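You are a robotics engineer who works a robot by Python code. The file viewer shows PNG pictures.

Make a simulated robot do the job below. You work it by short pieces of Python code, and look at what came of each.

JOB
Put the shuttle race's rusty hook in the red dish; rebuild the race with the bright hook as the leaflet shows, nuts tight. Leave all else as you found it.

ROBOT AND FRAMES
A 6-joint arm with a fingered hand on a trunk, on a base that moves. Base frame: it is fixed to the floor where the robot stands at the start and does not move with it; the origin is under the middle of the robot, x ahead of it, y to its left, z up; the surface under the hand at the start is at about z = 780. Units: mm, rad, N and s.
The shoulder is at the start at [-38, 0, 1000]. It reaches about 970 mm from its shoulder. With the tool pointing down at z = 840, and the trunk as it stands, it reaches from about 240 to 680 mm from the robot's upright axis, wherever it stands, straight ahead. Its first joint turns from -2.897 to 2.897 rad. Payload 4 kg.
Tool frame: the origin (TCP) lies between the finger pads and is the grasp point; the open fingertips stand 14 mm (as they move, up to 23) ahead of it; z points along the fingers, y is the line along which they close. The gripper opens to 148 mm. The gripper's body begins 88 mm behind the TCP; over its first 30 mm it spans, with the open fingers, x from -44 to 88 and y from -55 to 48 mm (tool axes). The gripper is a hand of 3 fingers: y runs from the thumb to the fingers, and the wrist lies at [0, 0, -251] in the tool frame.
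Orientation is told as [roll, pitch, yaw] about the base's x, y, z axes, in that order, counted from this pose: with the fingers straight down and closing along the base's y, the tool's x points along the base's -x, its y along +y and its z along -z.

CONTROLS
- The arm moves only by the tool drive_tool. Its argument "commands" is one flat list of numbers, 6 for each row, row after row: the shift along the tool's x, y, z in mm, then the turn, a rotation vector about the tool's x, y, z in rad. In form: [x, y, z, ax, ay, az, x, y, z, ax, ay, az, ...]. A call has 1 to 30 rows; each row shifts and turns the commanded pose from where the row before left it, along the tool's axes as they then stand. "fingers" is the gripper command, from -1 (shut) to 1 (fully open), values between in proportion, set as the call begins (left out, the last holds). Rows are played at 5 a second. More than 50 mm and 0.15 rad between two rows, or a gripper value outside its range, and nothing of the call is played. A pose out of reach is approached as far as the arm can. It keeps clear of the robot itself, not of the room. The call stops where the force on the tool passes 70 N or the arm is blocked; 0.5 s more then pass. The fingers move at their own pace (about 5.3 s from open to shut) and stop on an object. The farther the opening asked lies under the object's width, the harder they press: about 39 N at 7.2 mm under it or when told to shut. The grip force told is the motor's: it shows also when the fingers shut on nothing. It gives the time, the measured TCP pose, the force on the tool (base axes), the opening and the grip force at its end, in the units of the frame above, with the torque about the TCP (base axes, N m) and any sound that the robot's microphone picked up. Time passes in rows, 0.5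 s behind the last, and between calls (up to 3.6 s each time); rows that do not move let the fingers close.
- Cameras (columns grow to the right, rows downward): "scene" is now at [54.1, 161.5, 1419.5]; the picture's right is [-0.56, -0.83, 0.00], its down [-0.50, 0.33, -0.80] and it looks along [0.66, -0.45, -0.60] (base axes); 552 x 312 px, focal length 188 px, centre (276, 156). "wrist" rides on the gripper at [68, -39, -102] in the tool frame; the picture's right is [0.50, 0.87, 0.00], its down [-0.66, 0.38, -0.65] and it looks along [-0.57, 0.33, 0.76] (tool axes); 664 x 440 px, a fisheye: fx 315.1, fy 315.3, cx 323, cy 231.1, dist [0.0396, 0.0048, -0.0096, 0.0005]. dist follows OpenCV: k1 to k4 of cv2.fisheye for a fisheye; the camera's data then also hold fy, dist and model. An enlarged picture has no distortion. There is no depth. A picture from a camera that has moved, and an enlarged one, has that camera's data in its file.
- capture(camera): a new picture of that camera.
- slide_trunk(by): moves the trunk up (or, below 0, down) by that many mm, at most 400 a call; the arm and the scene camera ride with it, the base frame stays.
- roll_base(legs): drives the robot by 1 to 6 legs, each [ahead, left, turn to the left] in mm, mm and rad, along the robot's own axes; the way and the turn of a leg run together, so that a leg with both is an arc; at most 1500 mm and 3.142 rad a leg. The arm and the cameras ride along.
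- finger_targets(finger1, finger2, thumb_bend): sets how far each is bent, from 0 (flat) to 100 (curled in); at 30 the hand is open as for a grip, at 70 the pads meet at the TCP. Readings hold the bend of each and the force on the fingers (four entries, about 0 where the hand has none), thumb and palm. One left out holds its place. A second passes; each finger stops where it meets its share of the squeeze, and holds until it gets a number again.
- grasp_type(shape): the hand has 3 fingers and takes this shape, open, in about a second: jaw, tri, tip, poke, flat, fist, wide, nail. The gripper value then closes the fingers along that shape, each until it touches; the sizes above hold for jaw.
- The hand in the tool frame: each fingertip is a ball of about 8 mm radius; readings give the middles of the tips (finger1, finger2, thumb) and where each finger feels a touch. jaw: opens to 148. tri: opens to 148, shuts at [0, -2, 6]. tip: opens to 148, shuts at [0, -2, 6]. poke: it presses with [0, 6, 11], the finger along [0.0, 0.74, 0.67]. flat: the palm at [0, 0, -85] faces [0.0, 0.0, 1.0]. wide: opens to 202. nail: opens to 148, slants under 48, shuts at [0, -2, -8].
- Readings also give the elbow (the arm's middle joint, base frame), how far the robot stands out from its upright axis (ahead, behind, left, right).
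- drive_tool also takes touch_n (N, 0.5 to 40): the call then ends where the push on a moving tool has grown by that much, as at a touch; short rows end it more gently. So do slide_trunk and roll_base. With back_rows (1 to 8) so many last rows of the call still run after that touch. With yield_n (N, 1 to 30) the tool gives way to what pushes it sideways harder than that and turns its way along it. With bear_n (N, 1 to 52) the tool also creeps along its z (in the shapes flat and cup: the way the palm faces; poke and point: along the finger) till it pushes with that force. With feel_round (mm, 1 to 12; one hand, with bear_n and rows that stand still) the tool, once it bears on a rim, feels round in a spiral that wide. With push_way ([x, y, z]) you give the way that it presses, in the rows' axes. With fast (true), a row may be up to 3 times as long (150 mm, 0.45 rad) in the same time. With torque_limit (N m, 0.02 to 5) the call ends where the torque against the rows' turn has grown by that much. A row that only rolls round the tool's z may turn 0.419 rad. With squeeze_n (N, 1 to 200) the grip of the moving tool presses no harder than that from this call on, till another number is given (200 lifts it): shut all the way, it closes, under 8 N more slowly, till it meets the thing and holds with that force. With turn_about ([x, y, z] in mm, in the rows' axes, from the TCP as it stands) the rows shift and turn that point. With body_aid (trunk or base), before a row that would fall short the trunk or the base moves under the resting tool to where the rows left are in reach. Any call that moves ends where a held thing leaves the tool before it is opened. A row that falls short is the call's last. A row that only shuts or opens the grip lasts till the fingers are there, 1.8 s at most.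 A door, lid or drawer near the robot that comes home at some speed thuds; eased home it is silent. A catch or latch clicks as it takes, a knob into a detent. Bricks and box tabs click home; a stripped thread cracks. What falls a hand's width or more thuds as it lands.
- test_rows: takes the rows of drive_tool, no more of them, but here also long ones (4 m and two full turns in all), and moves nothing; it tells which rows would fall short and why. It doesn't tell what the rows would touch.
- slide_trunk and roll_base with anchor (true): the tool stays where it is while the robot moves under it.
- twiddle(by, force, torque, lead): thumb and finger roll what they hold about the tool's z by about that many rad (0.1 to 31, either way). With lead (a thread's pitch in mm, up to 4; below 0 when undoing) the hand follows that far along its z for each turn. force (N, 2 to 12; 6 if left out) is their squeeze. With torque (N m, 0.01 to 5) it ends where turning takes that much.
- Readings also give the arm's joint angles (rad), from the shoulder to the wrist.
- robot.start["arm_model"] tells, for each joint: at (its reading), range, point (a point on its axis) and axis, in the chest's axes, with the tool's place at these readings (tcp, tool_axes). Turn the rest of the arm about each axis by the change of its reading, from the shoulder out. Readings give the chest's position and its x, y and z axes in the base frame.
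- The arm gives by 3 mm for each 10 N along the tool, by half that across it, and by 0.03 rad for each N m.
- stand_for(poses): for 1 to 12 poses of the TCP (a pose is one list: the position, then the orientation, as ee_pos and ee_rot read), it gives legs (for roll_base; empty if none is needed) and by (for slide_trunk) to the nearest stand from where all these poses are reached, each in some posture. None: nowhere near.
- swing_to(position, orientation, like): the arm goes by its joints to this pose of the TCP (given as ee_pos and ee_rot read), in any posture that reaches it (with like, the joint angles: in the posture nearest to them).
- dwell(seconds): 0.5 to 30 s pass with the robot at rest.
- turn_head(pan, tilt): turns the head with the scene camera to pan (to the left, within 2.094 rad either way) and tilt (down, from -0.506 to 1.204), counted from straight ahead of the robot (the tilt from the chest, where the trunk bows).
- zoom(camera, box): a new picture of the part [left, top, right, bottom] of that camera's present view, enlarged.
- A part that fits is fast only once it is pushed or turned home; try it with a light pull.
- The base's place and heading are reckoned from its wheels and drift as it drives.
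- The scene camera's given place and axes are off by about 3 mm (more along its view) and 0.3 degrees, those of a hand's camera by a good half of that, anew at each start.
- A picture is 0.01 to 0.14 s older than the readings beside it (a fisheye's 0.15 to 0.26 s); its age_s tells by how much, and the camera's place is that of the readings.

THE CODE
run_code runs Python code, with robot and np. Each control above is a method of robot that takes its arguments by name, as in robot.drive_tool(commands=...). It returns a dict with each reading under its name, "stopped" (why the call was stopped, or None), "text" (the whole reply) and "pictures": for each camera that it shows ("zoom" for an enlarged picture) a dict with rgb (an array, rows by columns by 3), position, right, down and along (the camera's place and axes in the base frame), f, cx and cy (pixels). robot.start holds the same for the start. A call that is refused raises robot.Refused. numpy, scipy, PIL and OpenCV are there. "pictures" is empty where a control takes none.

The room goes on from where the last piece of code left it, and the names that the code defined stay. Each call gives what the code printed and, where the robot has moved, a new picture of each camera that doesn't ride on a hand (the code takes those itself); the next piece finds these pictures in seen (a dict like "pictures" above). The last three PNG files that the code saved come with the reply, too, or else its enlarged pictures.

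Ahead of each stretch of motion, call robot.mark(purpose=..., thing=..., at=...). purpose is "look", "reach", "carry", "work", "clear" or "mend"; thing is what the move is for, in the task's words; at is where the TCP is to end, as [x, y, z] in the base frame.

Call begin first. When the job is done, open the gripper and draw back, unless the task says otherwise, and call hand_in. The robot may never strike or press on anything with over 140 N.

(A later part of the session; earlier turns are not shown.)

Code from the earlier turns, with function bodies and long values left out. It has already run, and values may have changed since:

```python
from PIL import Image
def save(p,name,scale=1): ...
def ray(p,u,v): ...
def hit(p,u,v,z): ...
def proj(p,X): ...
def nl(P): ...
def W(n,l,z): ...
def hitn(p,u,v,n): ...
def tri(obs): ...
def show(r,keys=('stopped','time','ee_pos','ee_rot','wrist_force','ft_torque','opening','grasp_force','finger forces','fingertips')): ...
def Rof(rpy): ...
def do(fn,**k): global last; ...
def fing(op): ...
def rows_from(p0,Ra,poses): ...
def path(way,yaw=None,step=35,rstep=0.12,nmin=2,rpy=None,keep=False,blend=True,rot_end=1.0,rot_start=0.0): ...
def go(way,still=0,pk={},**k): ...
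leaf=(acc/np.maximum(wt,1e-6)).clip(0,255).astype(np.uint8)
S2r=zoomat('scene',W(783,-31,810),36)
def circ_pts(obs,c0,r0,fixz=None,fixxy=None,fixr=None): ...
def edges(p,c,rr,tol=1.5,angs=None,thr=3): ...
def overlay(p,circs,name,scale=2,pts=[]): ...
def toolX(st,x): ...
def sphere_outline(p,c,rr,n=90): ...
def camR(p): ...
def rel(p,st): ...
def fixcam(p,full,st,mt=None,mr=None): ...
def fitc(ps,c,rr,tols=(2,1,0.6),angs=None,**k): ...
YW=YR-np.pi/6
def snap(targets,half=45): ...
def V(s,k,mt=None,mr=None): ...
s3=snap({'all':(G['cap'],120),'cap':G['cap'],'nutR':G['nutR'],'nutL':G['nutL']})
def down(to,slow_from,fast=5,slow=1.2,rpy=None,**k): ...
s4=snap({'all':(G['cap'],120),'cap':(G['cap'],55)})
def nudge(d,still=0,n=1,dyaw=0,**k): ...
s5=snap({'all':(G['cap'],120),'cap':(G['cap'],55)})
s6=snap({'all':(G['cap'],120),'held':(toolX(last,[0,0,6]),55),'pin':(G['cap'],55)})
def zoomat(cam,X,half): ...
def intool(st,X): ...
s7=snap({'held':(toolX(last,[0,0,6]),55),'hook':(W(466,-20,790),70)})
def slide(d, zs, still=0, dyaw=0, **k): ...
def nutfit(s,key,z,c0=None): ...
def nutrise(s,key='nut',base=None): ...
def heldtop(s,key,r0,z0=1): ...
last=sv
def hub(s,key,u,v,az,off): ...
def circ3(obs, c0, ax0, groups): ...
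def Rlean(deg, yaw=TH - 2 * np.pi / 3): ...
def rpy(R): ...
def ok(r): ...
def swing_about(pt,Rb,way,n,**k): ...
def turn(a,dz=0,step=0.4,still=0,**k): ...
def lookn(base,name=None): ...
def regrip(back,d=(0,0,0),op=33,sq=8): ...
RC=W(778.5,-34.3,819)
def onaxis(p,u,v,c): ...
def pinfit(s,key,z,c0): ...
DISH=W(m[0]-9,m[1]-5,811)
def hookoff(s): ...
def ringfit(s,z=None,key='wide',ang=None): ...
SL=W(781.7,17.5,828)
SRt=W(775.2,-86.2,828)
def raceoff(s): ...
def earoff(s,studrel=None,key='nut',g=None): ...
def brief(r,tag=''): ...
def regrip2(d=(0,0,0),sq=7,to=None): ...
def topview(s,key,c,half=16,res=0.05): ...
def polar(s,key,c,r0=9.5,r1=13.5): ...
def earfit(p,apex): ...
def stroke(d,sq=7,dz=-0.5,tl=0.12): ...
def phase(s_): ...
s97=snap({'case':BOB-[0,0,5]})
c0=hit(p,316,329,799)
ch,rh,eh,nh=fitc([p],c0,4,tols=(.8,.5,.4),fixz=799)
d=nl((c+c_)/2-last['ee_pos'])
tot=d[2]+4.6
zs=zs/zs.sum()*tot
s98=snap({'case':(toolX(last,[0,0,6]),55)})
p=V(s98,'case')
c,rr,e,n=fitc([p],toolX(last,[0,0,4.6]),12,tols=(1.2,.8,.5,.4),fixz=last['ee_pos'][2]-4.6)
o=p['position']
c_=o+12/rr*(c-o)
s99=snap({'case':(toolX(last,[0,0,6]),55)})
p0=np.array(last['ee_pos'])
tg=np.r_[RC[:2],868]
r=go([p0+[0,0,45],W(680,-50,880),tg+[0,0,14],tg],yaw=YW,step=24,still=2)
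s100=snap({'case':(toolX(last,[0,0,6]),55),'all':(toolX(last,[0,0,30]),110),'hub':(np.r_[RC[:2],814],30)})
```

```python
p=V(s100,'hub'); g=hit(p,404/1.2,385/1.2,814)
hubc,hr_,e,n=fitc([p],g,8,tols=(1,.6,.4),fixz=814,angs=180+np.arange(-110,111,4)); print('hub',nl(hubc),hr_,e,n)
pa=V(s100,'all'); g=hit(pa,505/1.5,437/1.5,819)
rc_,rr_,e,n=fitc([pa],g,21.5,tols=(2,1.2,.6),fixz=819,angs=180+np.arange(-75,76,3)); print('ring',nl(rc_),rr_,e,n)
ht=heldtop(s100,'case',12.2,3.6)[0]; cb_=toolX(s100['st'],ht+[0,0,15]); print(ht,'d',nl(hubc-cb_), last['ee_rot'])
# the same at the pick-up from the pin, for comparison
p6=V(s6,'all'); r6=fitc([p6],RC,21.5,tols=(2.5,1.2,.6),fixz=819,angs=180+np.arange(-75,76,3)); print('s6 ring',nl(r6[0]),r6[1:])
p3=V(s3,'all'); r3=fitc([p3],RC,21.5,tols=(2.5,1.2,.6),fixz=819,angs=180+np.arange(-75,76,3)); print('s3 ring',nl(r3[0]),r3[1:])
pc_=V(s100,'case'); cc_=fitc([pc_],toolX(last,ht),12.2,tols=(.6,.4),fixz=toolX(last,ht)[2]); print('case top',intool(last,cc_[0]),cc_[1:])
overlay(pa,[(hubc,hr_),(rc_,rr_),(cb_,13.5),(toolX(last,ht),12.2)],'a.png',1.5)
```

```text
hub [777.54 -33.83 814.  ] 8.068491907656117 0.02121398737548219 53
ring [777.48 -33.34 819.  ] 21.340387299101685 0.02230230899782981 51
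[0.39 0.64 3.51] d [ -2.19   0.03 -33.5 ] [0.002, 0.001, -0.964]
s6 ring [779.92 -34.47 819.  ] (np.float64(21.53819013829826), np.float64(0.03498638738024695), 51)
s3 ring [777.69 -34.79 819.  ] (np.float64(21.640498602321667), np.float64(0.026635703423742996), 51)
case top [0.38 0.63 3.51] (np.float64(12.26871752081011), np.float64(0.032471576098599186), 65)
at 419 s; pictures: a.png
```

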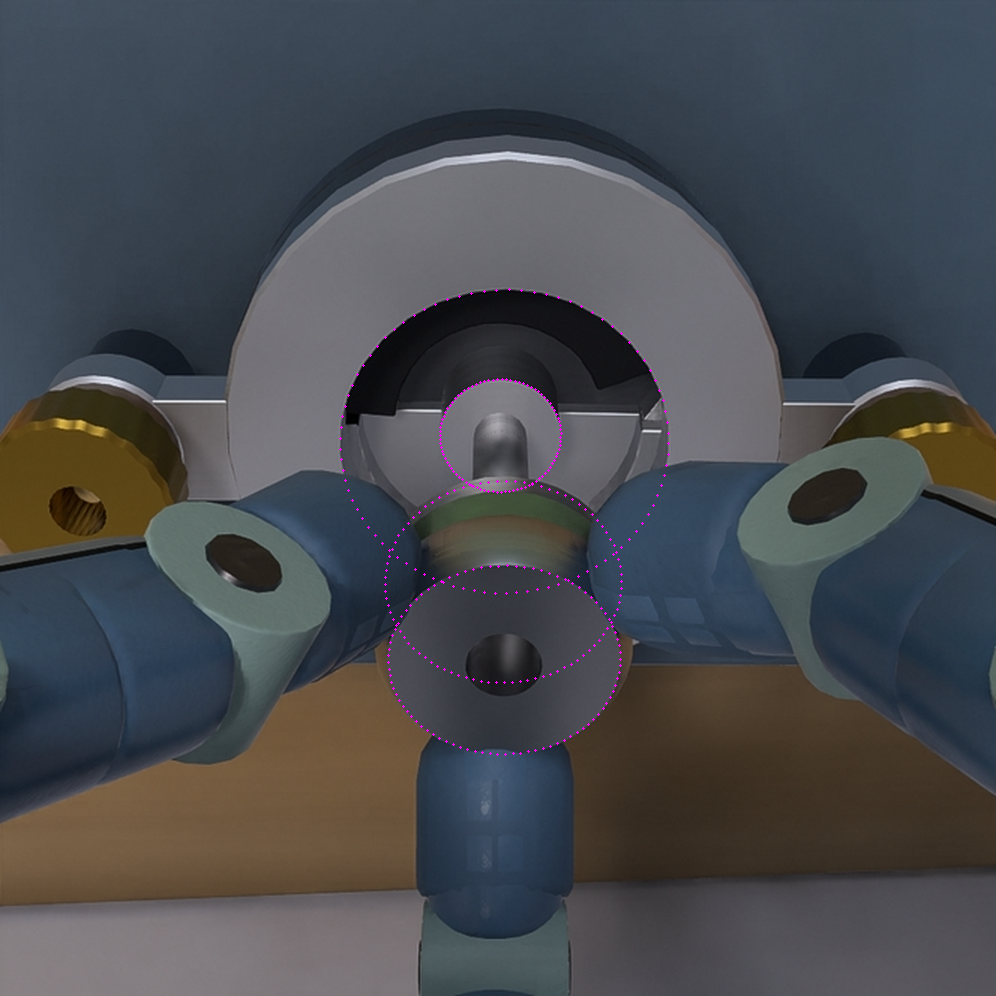

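```python
hubrel=hubc-rc_; hubrel[2]=0
r=slide([-1.3,0.0],[-3,-4,-3.5,-2],still=2,touch_n=2); brief(r,'down')
def caseoff(s):
    pa=V(s,'all'); st=s['st']
    c,rr,e,n=fitc([pa],np.r_[st['ee_pos'][:2],819],21.5,tols=(2.5,1.2,.6),fixz=819,angs=180+np.arange(-70,71,3)); o=pa['position']; c_=o+21.5/rr*(c-o)
    ht=heldtop(s,'case',12.2,3.6)[0]; cb=toolX(st,ht+[0,0,15])
    print('ring',nl(c),round(rr,2),round(e,3),n,'held',ht,'d',nl(c+hubrel-cb),'by size',nl(c_+hubrel-cb))
s101=snap({'case':(toolX(last,[0,0,6]),55),'all':(toolX(last,[0,0,25]),100)}); caseoff(s101)
save(s101['all'],'a.png',1.3); save(zoomat('scene',RC+[0,0,15],28),'c.png',2)
```

```text
down | stop: None | nl [777.62 -34.3  852.8 ] yaw -0.964 F [0.18, -0.11, -0.78] T [0.02, 0.0, 0.03] op 21.8 ff [5.2, 5.0, 0.1, 0.0, 5.6, 0.1] []
ring [776.08 -32.95 819.  ] 21.29 0.03 47 held [0.33 0.54 3.67] d [ -1.52   0.19 -15.13] by size [ -0.77   0.16 -16.47]
at 420 s; pictures: scene, a.png, c.png
```

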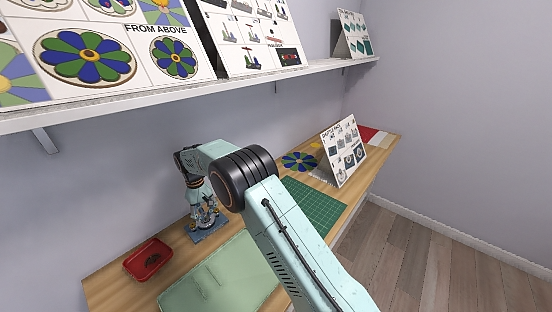

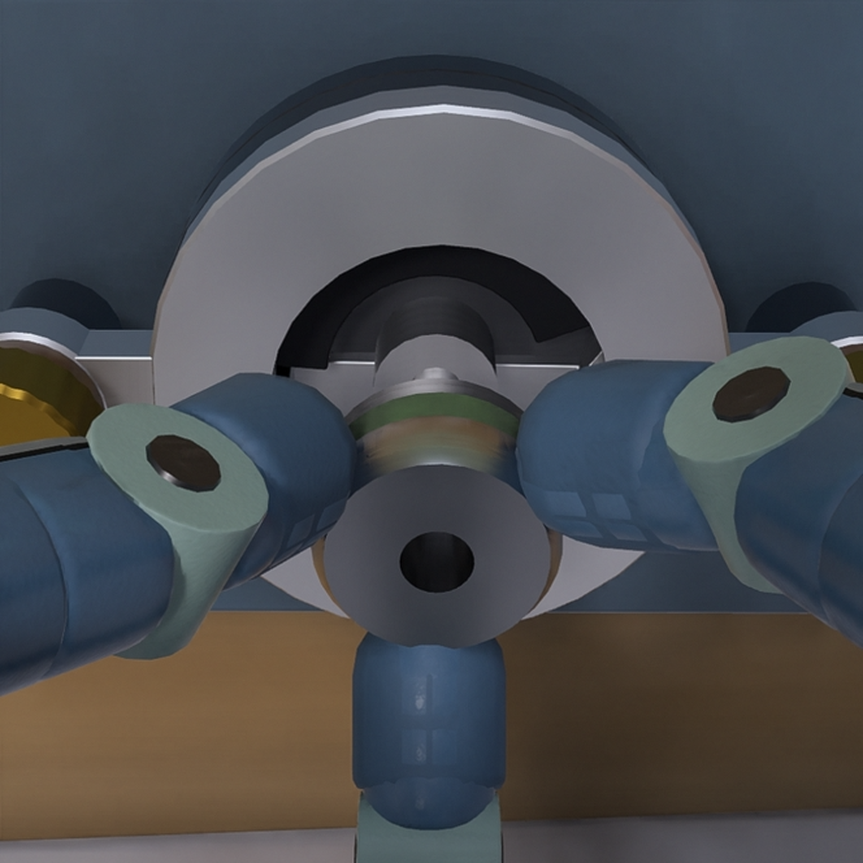

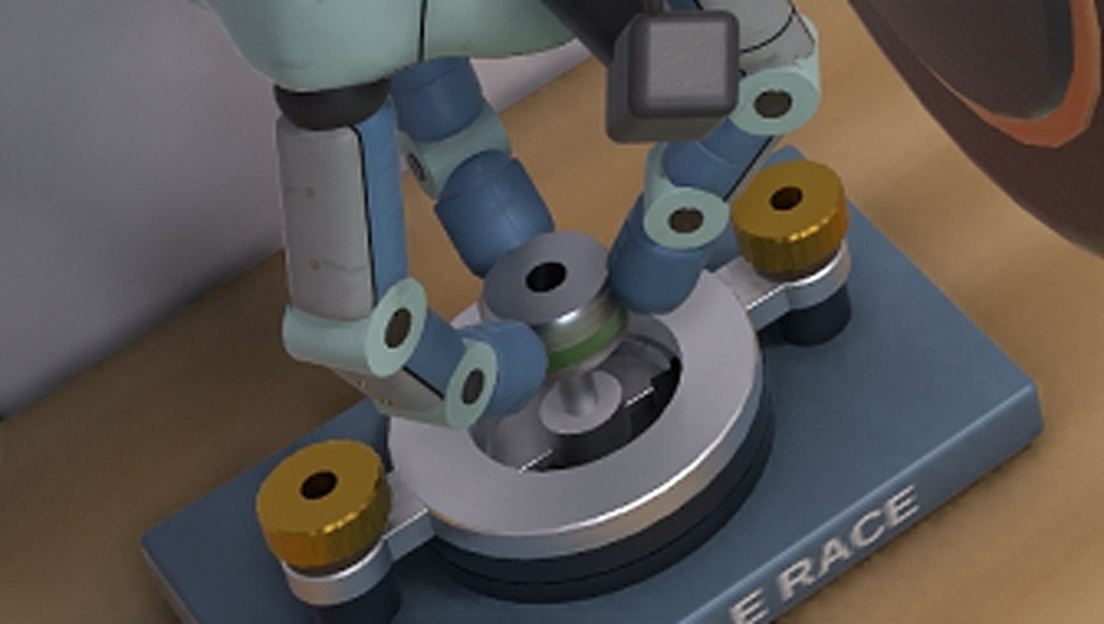

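```python
r=slide([-0.8,0.1],[-0.5,-0.7]+[-1.0]*4+[-1.3]*8+[-0.8]*6,touch_n=3); brief(r,'on'); print(r['fingertips'],r['touch'],r['text'].splitlines()[-1])
s102=snap({'case':(toolX(last,[0,0,6]),55),'all':(toolX(last,[0,0,15]),100)})
try: caseoff(s102)
except Exception as ex: print(ex)
save(s102['all'],'a.png',1.3); save(s102['case'],'b.png'); save(zoomat('scene',RC+[0,0,15],28),'c.png',2)
```

```text
on | stop: None | nl [777.65 -34.4  834.7 ] yaw -0.964 F [0.7, -0.6, 0.6] T [0.0, -0.02, -0.03] op 21.4 ff [4.5, 3.9, 0.1, 0.0, 5.1, 0.0] []
[[16.9, 9.7, 5.6], [-16.0, 9.6, 5.9], [0.3, -18.1, 5.8]] [[11.5, 7.4, 5.8], [-11.3, 7.4, 5.5], [0.7, -13.7, 6.6]] head pan, tilt: [-0.852, 0.55]
ring [777.24 -33.73 819.  ] 21.07 0.042 31 held [0.42 0.69 3.34] d [-0.4  -0.67  2.64] by size [ 1.21 -0.73  0.18]
at 424 s; pictures: scene, a.png, b.png, c.png
```

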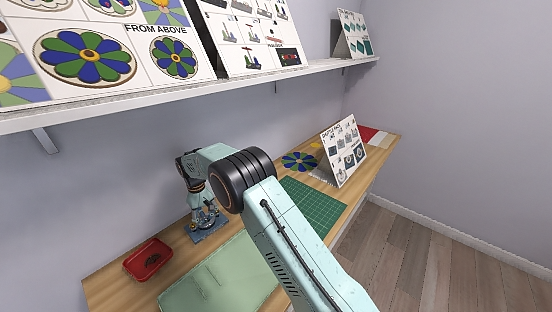

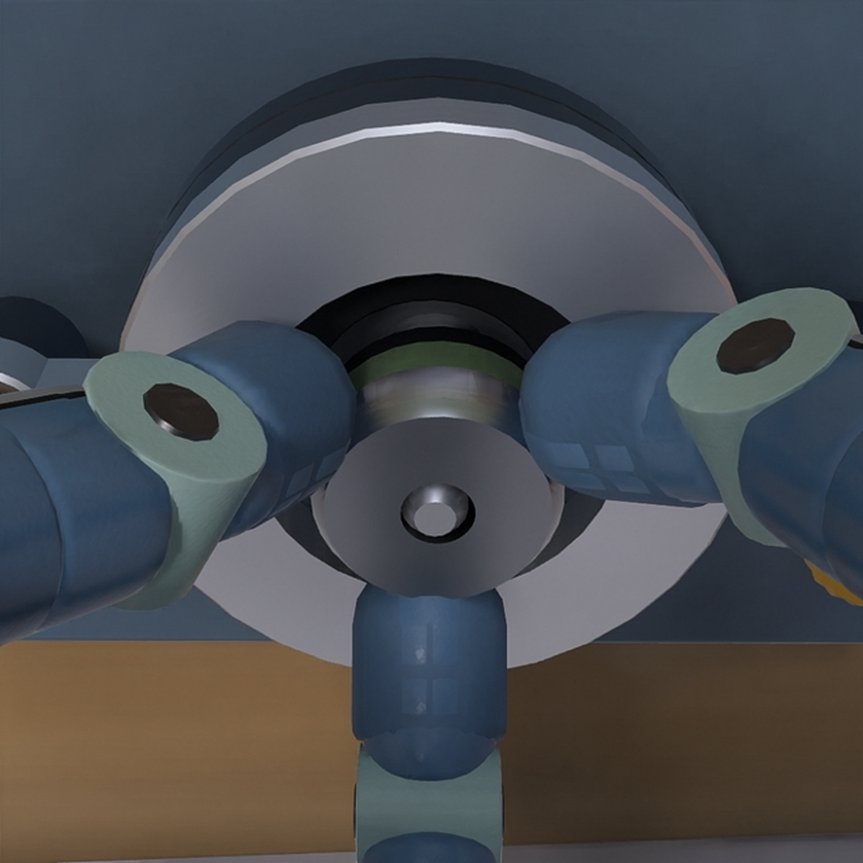

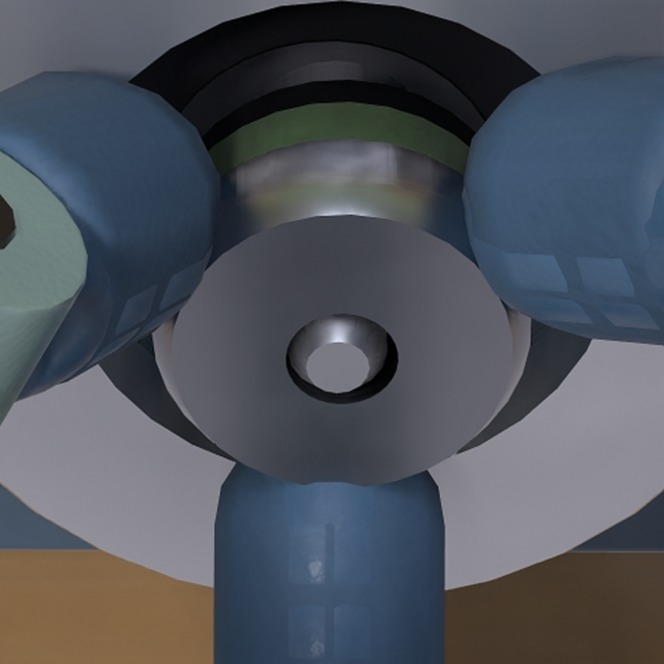

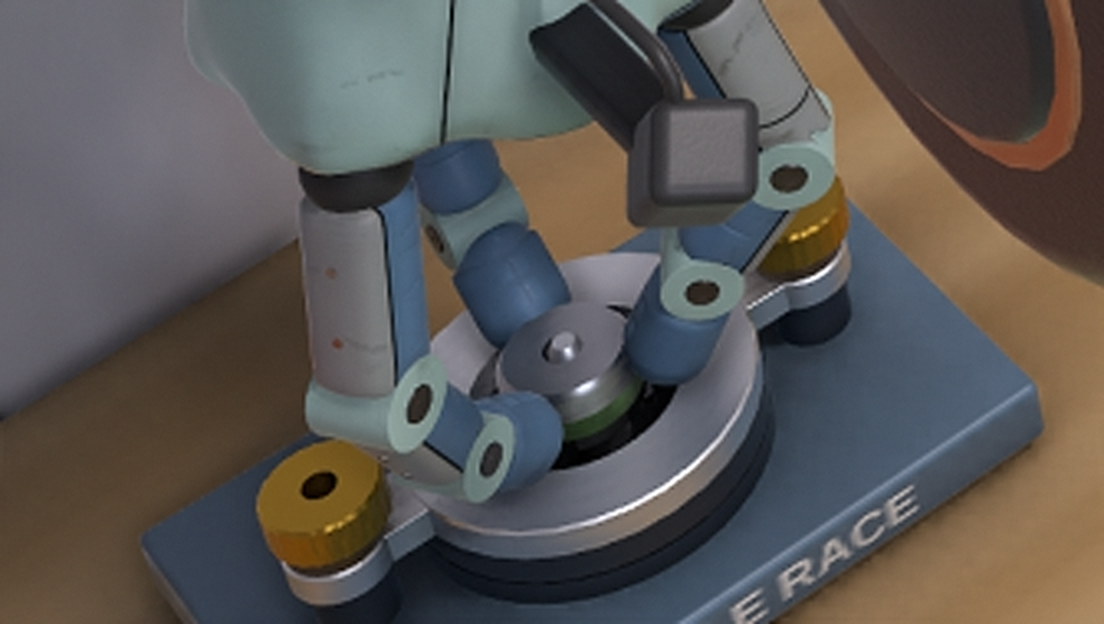

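```python
robot.mark(purpose='work',thing='bobbin case',at=[float(x) for x in RC+[0,0,14]])
r=slide([0,-0.2],[-0.5]*7,touch_n=4); brief(r,'home'); print(r['fingertips'],r['touch'],r['text'].splitlines()[-1])
s103=snap({'case':(toolX(last,[0,0,6]),55),'all':(toolX(last,[0,0,15]),100)})
def proud(s,key,zt):
    p=V(s,key); st=s['st']
    c,rr,e,n=fitc([p],np.r_[st['ee_pos'][:2],zt],12.2,tols=(2,1.2,.6,.4),fixz=zt)
    best=None
    for h in np.arange(1.5,5.1,0.5):
        try: t,r2,e2,n2=fitc([p],c+[0,0,h],2.2,tols=(.5,.35),fixz=zt+h)
        except Exception: continue
        sc_=e2+abs(r2-2.2)+(72-n2)*0.003
        if best is None or sc_<best[0]: best=(sc_,t,r2,e2,n2)
    o=p['position']; d=best[1]-o; k=((c-o)[:2]@d[:2])/(d[:2]@d[:2]); return nl(c),round(rr,2),round(e,3),'pin proud',round((o+k*d)[2]-zt,2),best[2:]
print('start',proud(s4,'cap',830)); print('start',proud(s5,'cap',830)); print('before',proud(s102,'case',831.3)); print('now',proud(s103,'case',last['ee_pos'][2]-3.3))
Image.fromarray(np.hstack([s4['cap']['rgb'],s103['case']['rgb']])).save('a.png')
```

```text
home | stop: stopped in row 7: the force on the tool changed by as much as was asked; the commanded pose now lies on the row's line, as far along as the tool got | nl [777.82 -34.01 834.9 ] yaw -0.964 F [2.0, 0.4, 0.6] T [0.02, 0.02, 0.02] op 20.4 ff [6.0, 5.8, 0.0, 0.1, 8.2, 0.1] []
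[[16.9, 9.7, 5.6], [-16.0, 9.6, 5.9], [0.2, -16.9, 6.0]] [[12.3, 8.0, 6.2], [-11.2, 7.9, 6.1], [-0.1, -12.6, 7.3]] stopped in row 7: the force on the tool changed by as much as was asked; the commanded pose now lies on the row's line, as far along as the tool got
start (array([777.48, -34.86, 830.  ]), np.float64(12.33), np.float64(0.066), 'pin proud', np.float64(2.67), (np.float64(2.200570038609425), np.float64(0.02466092714734125), 66))
start (array([777.75, -33.45, 830.  ]), np.float64(12.26), np.float64(0.051), 'pin proud', np.float64(3.36), (np.float64(2.202748909246333), np.float64(0.02234670307857911), 68))
before (array([777.74, -33.6 , 831.3 ]), np.float64(12.12), np.float64(0.066), 'pin proud', np.float64(0.93), (np.float64(2.2395988069770105), np.float64(0.014996659825778691), 72))
now (array([778.  , -32.52, 831.6 ]), np.float64(12.14), np.float64(0.073), 'pin proud', np.float64(2.43), (np.float64(2.2427427473436663), np.float64(0.023914401465403357), 70))
at 426 s; pictures: scene, a.png
```

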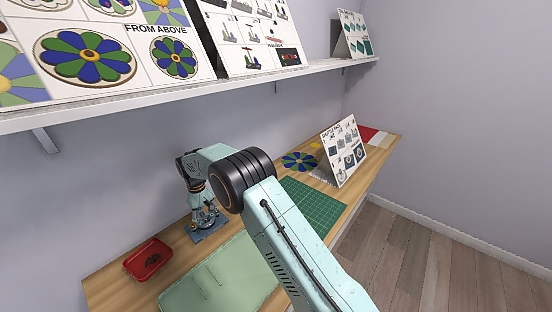

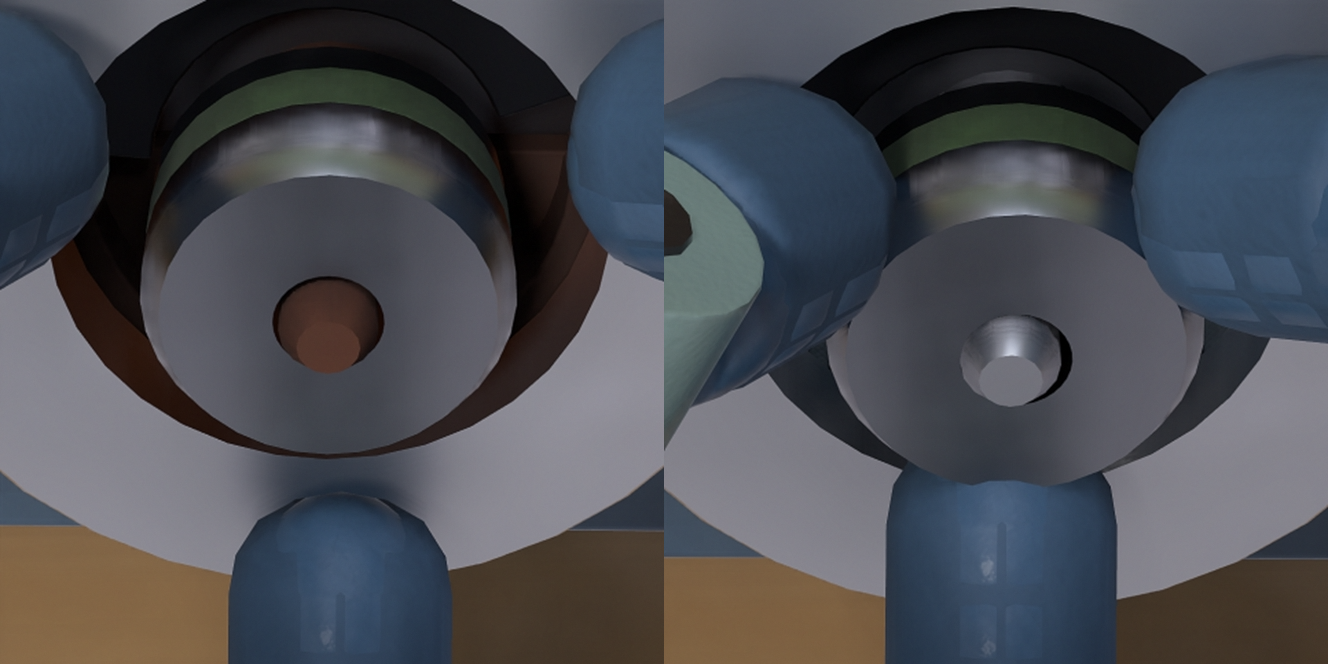

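```python
robot.mark(purpose='clear',thing='bobbin case',at=[float(x) for x in W(600,-60,900)])
r=do('drive_tool',commands=[0.]*6,fingers=fing(33)); brief(r,'open')
s104=snap({'case':(toolX(last,[0,0,6]),55),'all':(toolX(last,[0,0,15]),100)})
print('now',proud(s104,'case',830))
Image.fromarray(np.hstack([s4['cap']['rgb'],s104['case']['rgb']])).save('a.png')
```

```text
open | stop: None | nl [778.08 -35.73 834.  ] yaw -0.964 F [0.31, 0.72, 2.4] T [0.0, 0.03, 0.03] op 36.8 ff [0.0, 0.1, 0.0, 0.0, 2.0, 0.0] []
now (array([777.18, -34.08, 830.  ]), np.float64(12.11), np.float64(0.039), 'pin proud', np.float64(3.42), (np.float64(2.197233742871461), np.float64(0.020949328579163984), 70))
at 428 s; pictures: scene, a.png
```

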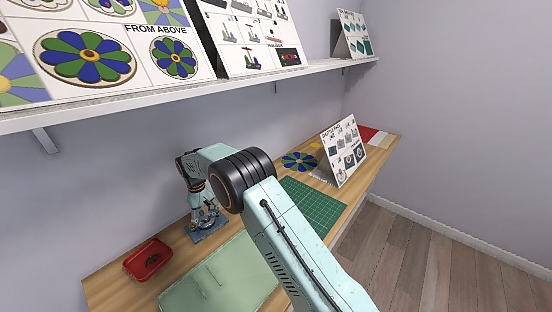

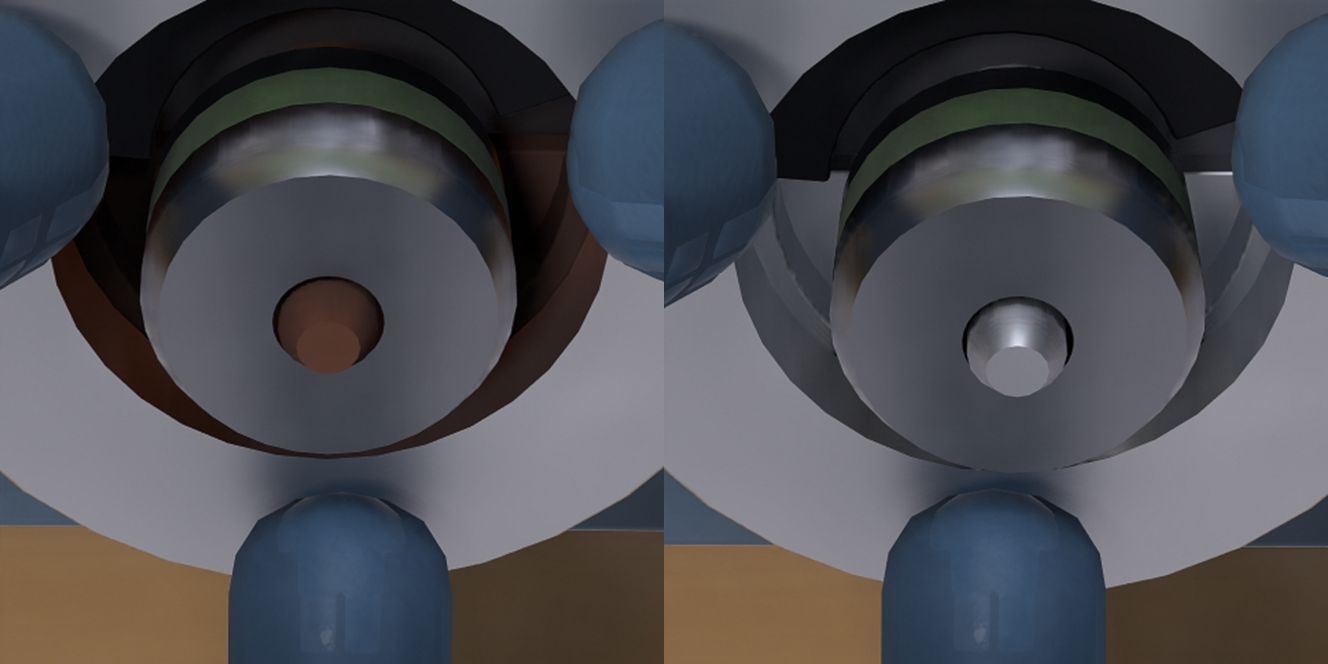

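```python
p0=np.array(last['ee_pos'])
end=W(580,-90,900)
robot.mark(purpose='clear',thing='shuttle race',at=[float(x) for x in end])
r=go([p0+[0,0,48],end],yaw=YW,step=22,still=2,fingers=1); brief(r,'back')
F1=zoomat('scene',RC,36); save(F1,'a.png',2)
F2=zoomat('scene',DISH,48); save(F2,'b.png',2)
F0=robot.capture(camera='scene')['pictures']['scene']; save(F0,'c.png',2.4)
```

```text
back | stop: None | nl [579.23 -90.61 900.3 ] yaw -0.964 F [-0.74, 0.01, -0.33] T [-0.04, -0.01, 0.01] op 147.5 ff [0.1, 0.0, 0.1, 0.1, 0.0, 0.0] []
at 431 s; pictures: scene, a.png, b.png, c.png
```

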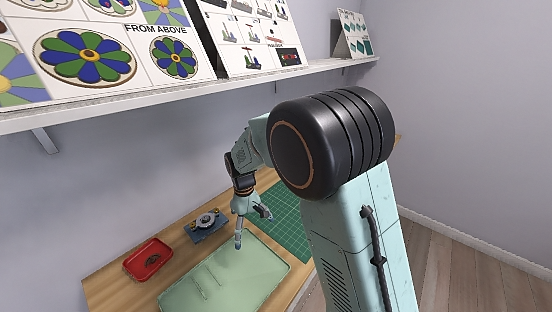

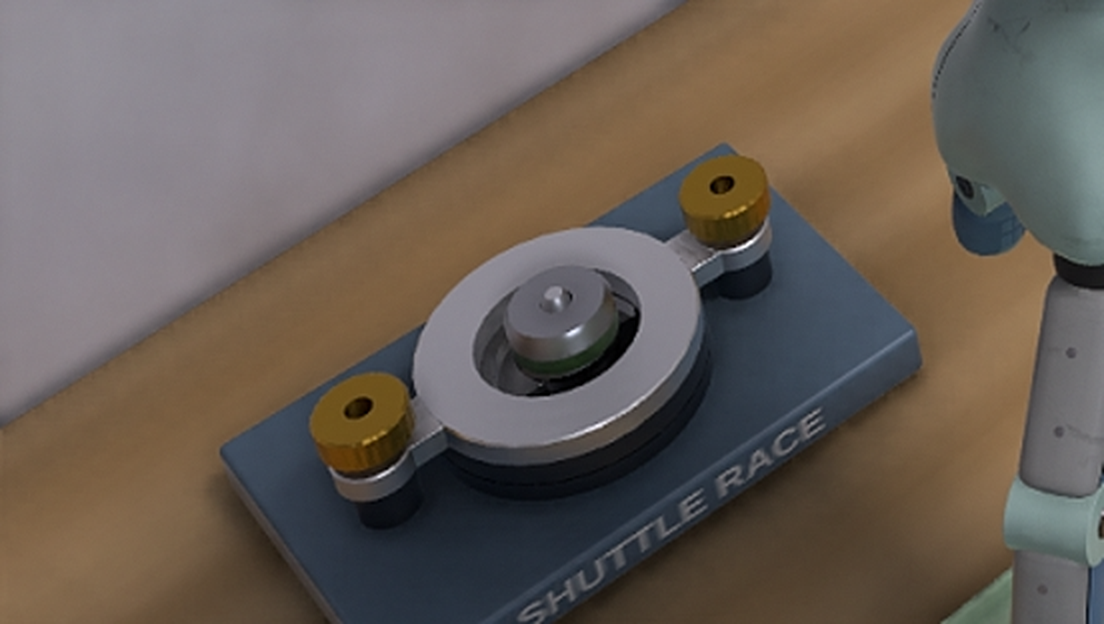

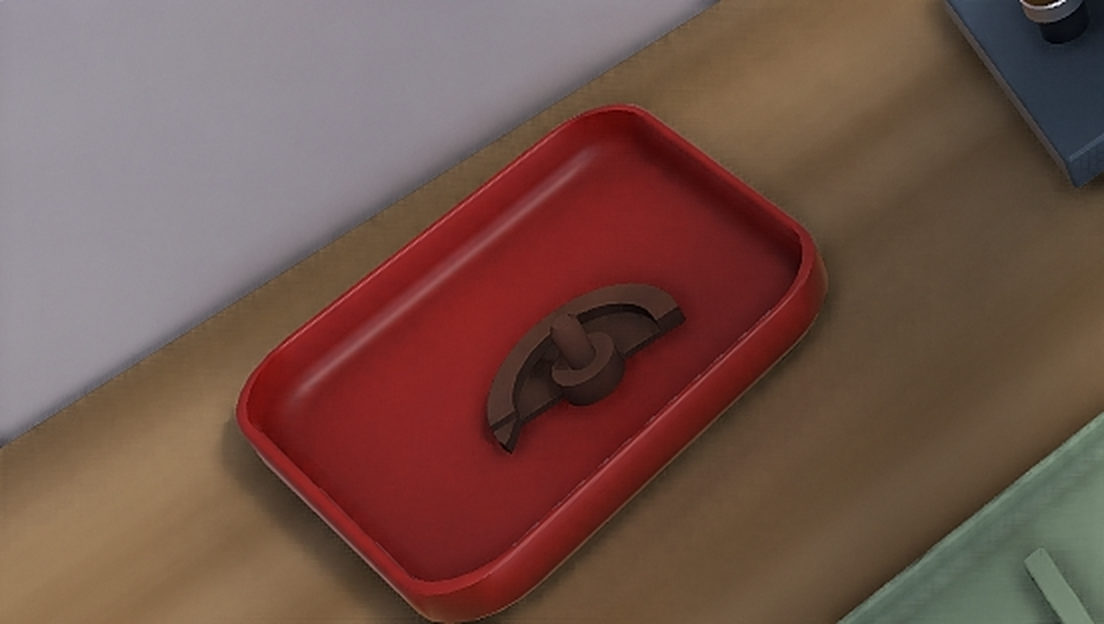

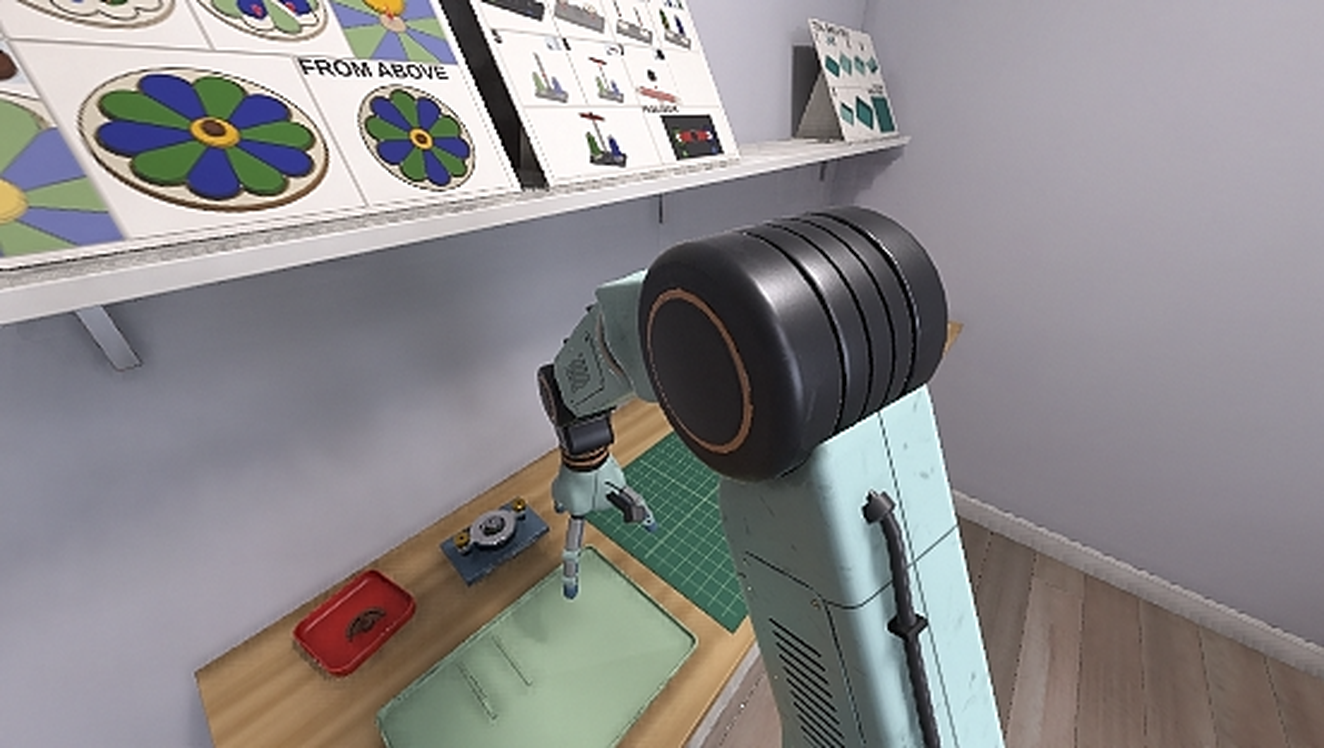

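```python
a=Image.fromarray(S2r['rgb']).resize((1104,624),Image.LANCZOS); b=Image.fromarray(F1['rgb']).resize((1104,624),Image.LANCZOS)
Image.fromarray(np.vstack([np.array(a),np.array(b)])).save('a.png')
try:
    im=leaf if isinstance(leaf,Image.Image) else Image.fromarray(np.clip(leaf,0,255).astype(np.uint8)); im.save('b.png')
except Exception as ex: print(ex)
sF=snap({'race':(RC,45)})
if 'race' in sF: save(sF['race'],'c.png',1.3)
```

```text
at 431 s; pictures: a.png, b.png, c.png
```

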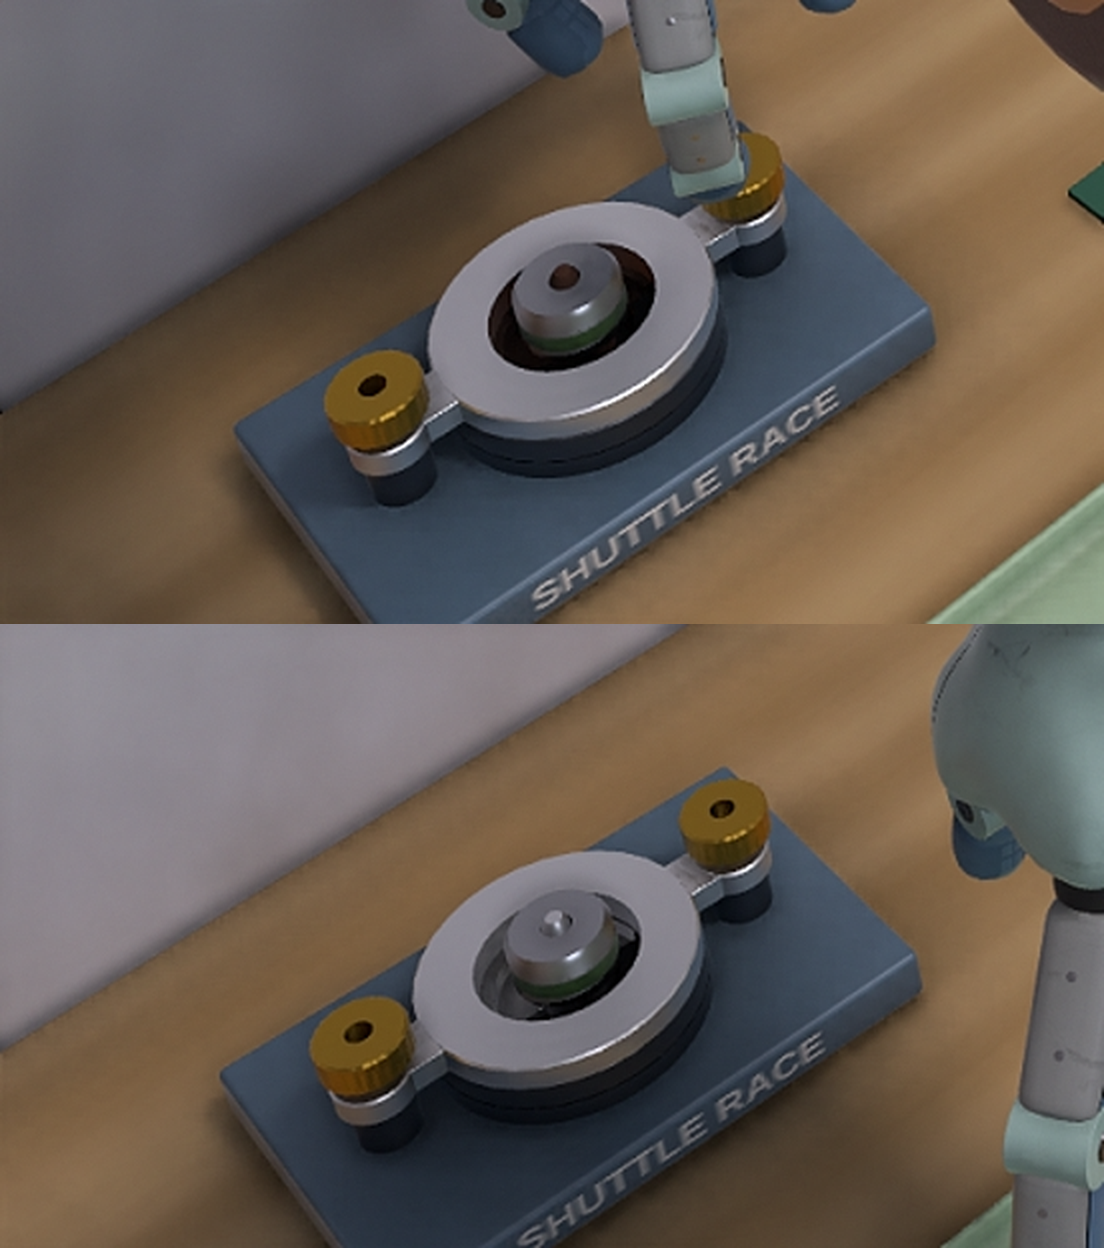

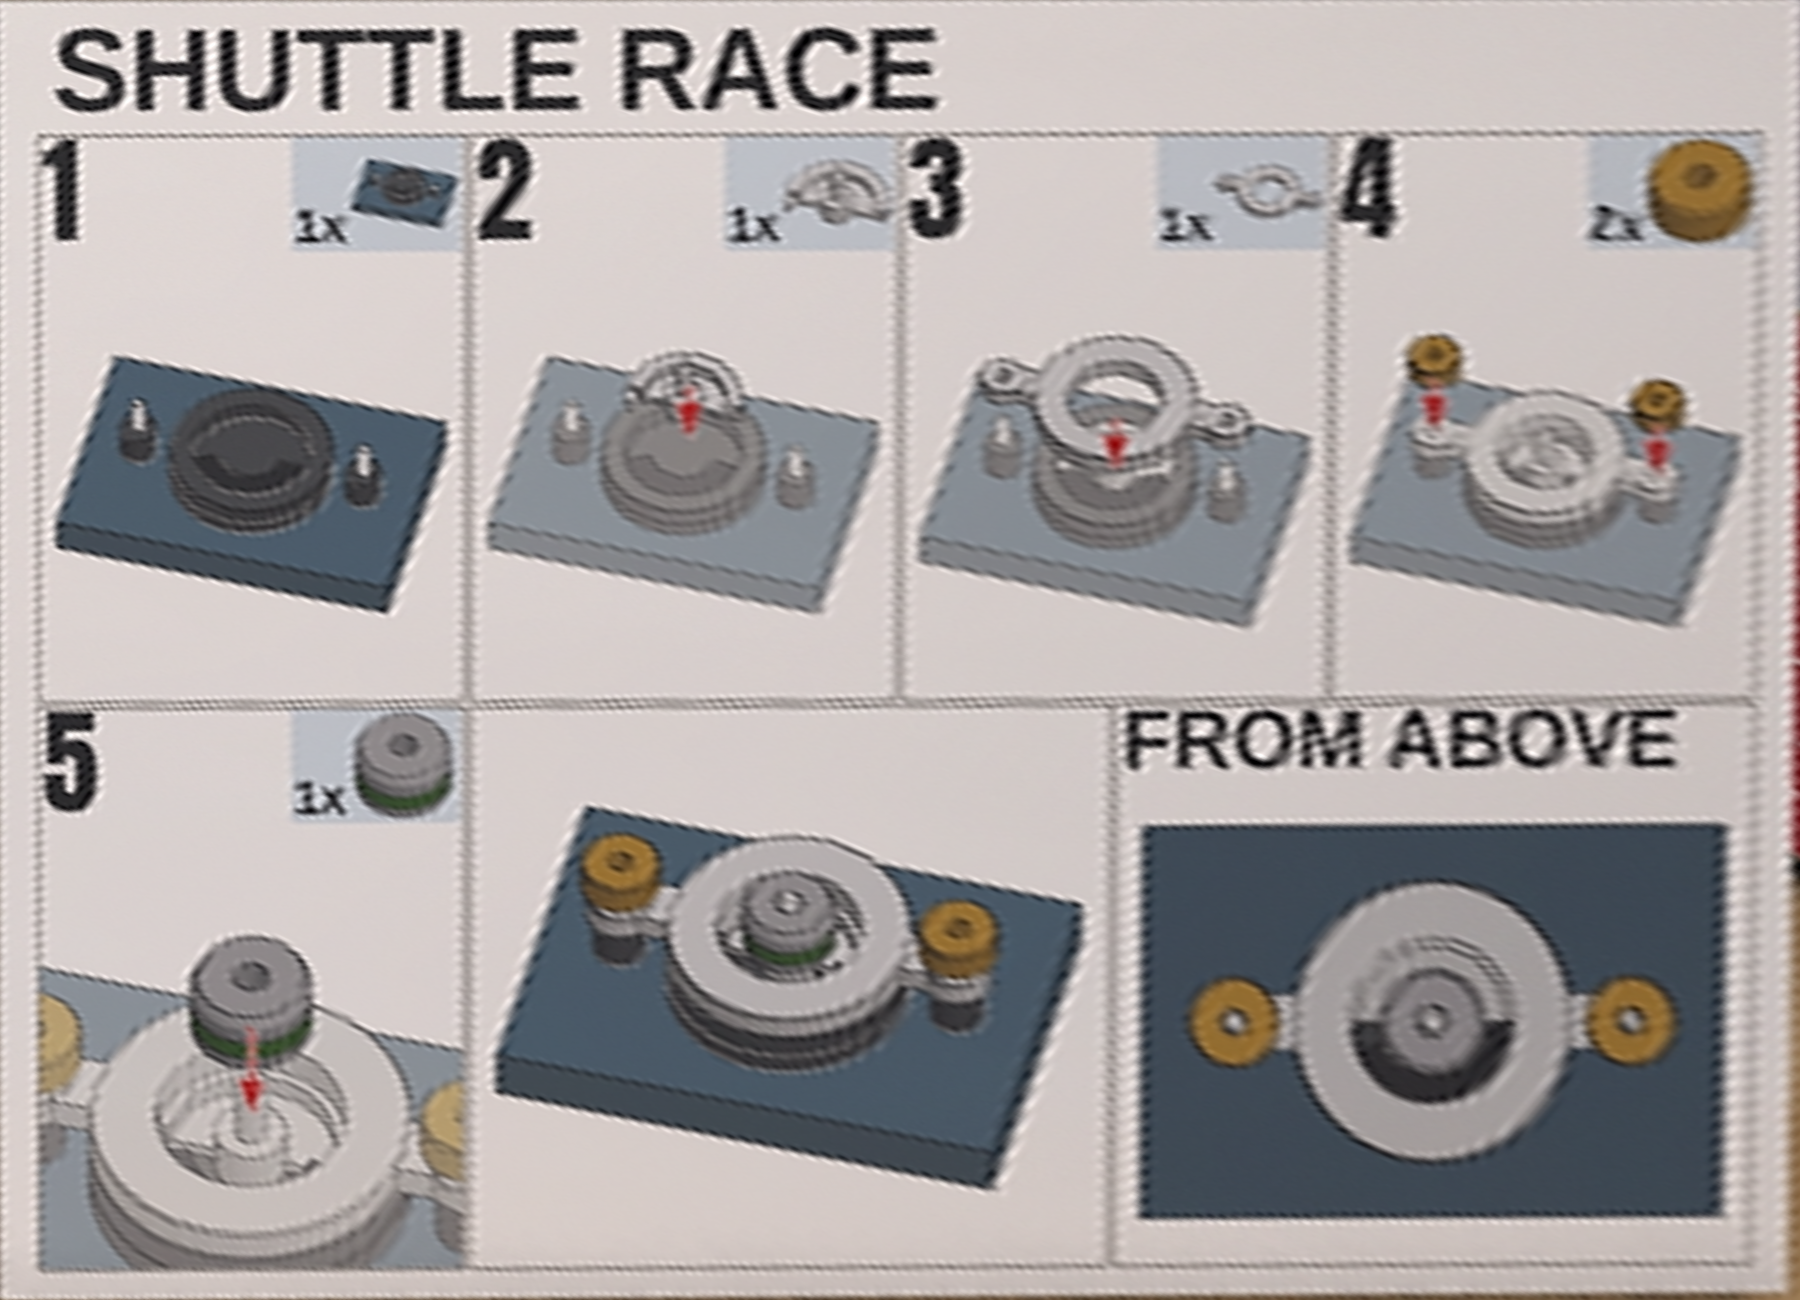

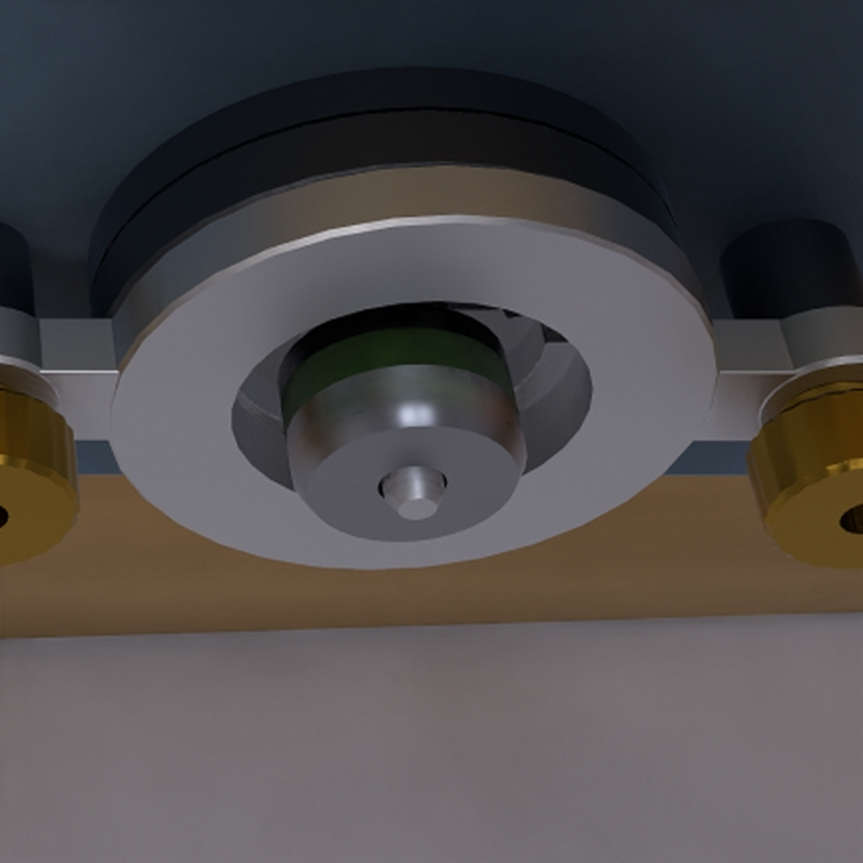

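```python
sG=snap({'L':(SL-[0,0,6],24),'R':(SRt-[0,0,6],24)})
im=np.hstack([sG['L']['rgb'][::-1,::-1],sG['R']['rgb'][::-1,::-1]])
Image.fromarray(np.clip(im*1.5,0,255).astype(np.uint8)).save('a.png')
```

```text
at 431 s; pictures: a.png
```

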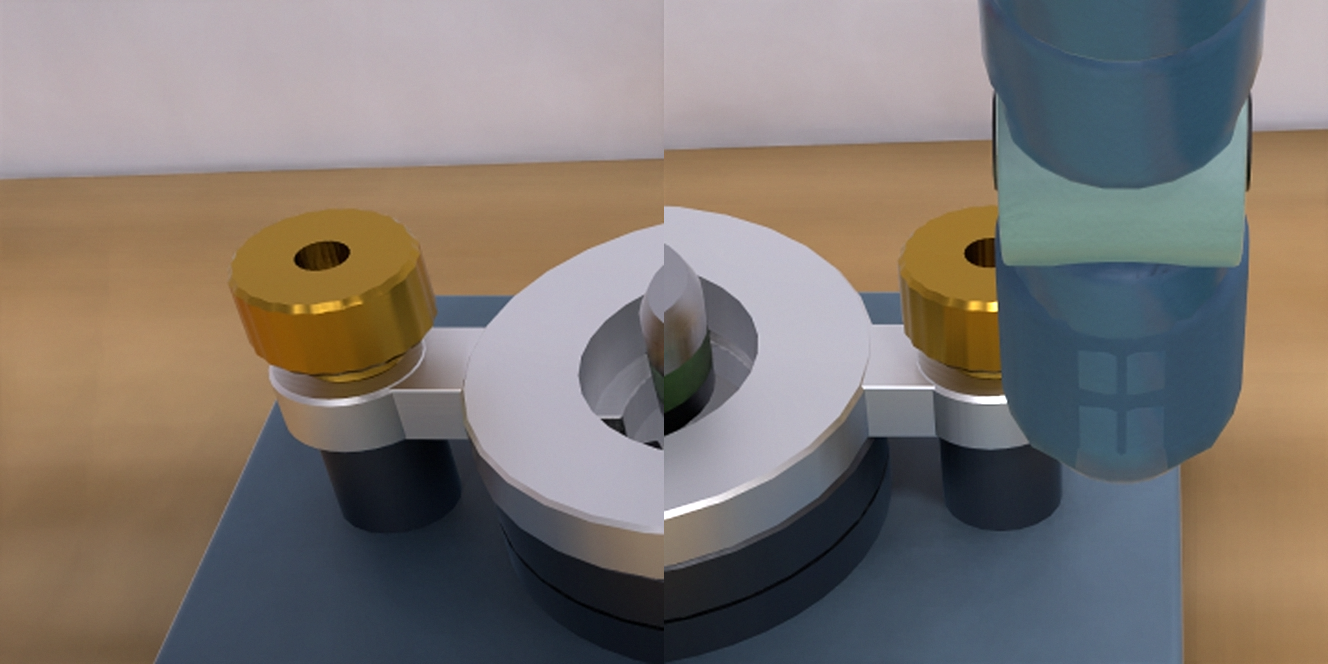

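Request:
hand_in()

```text
Handed in.
```

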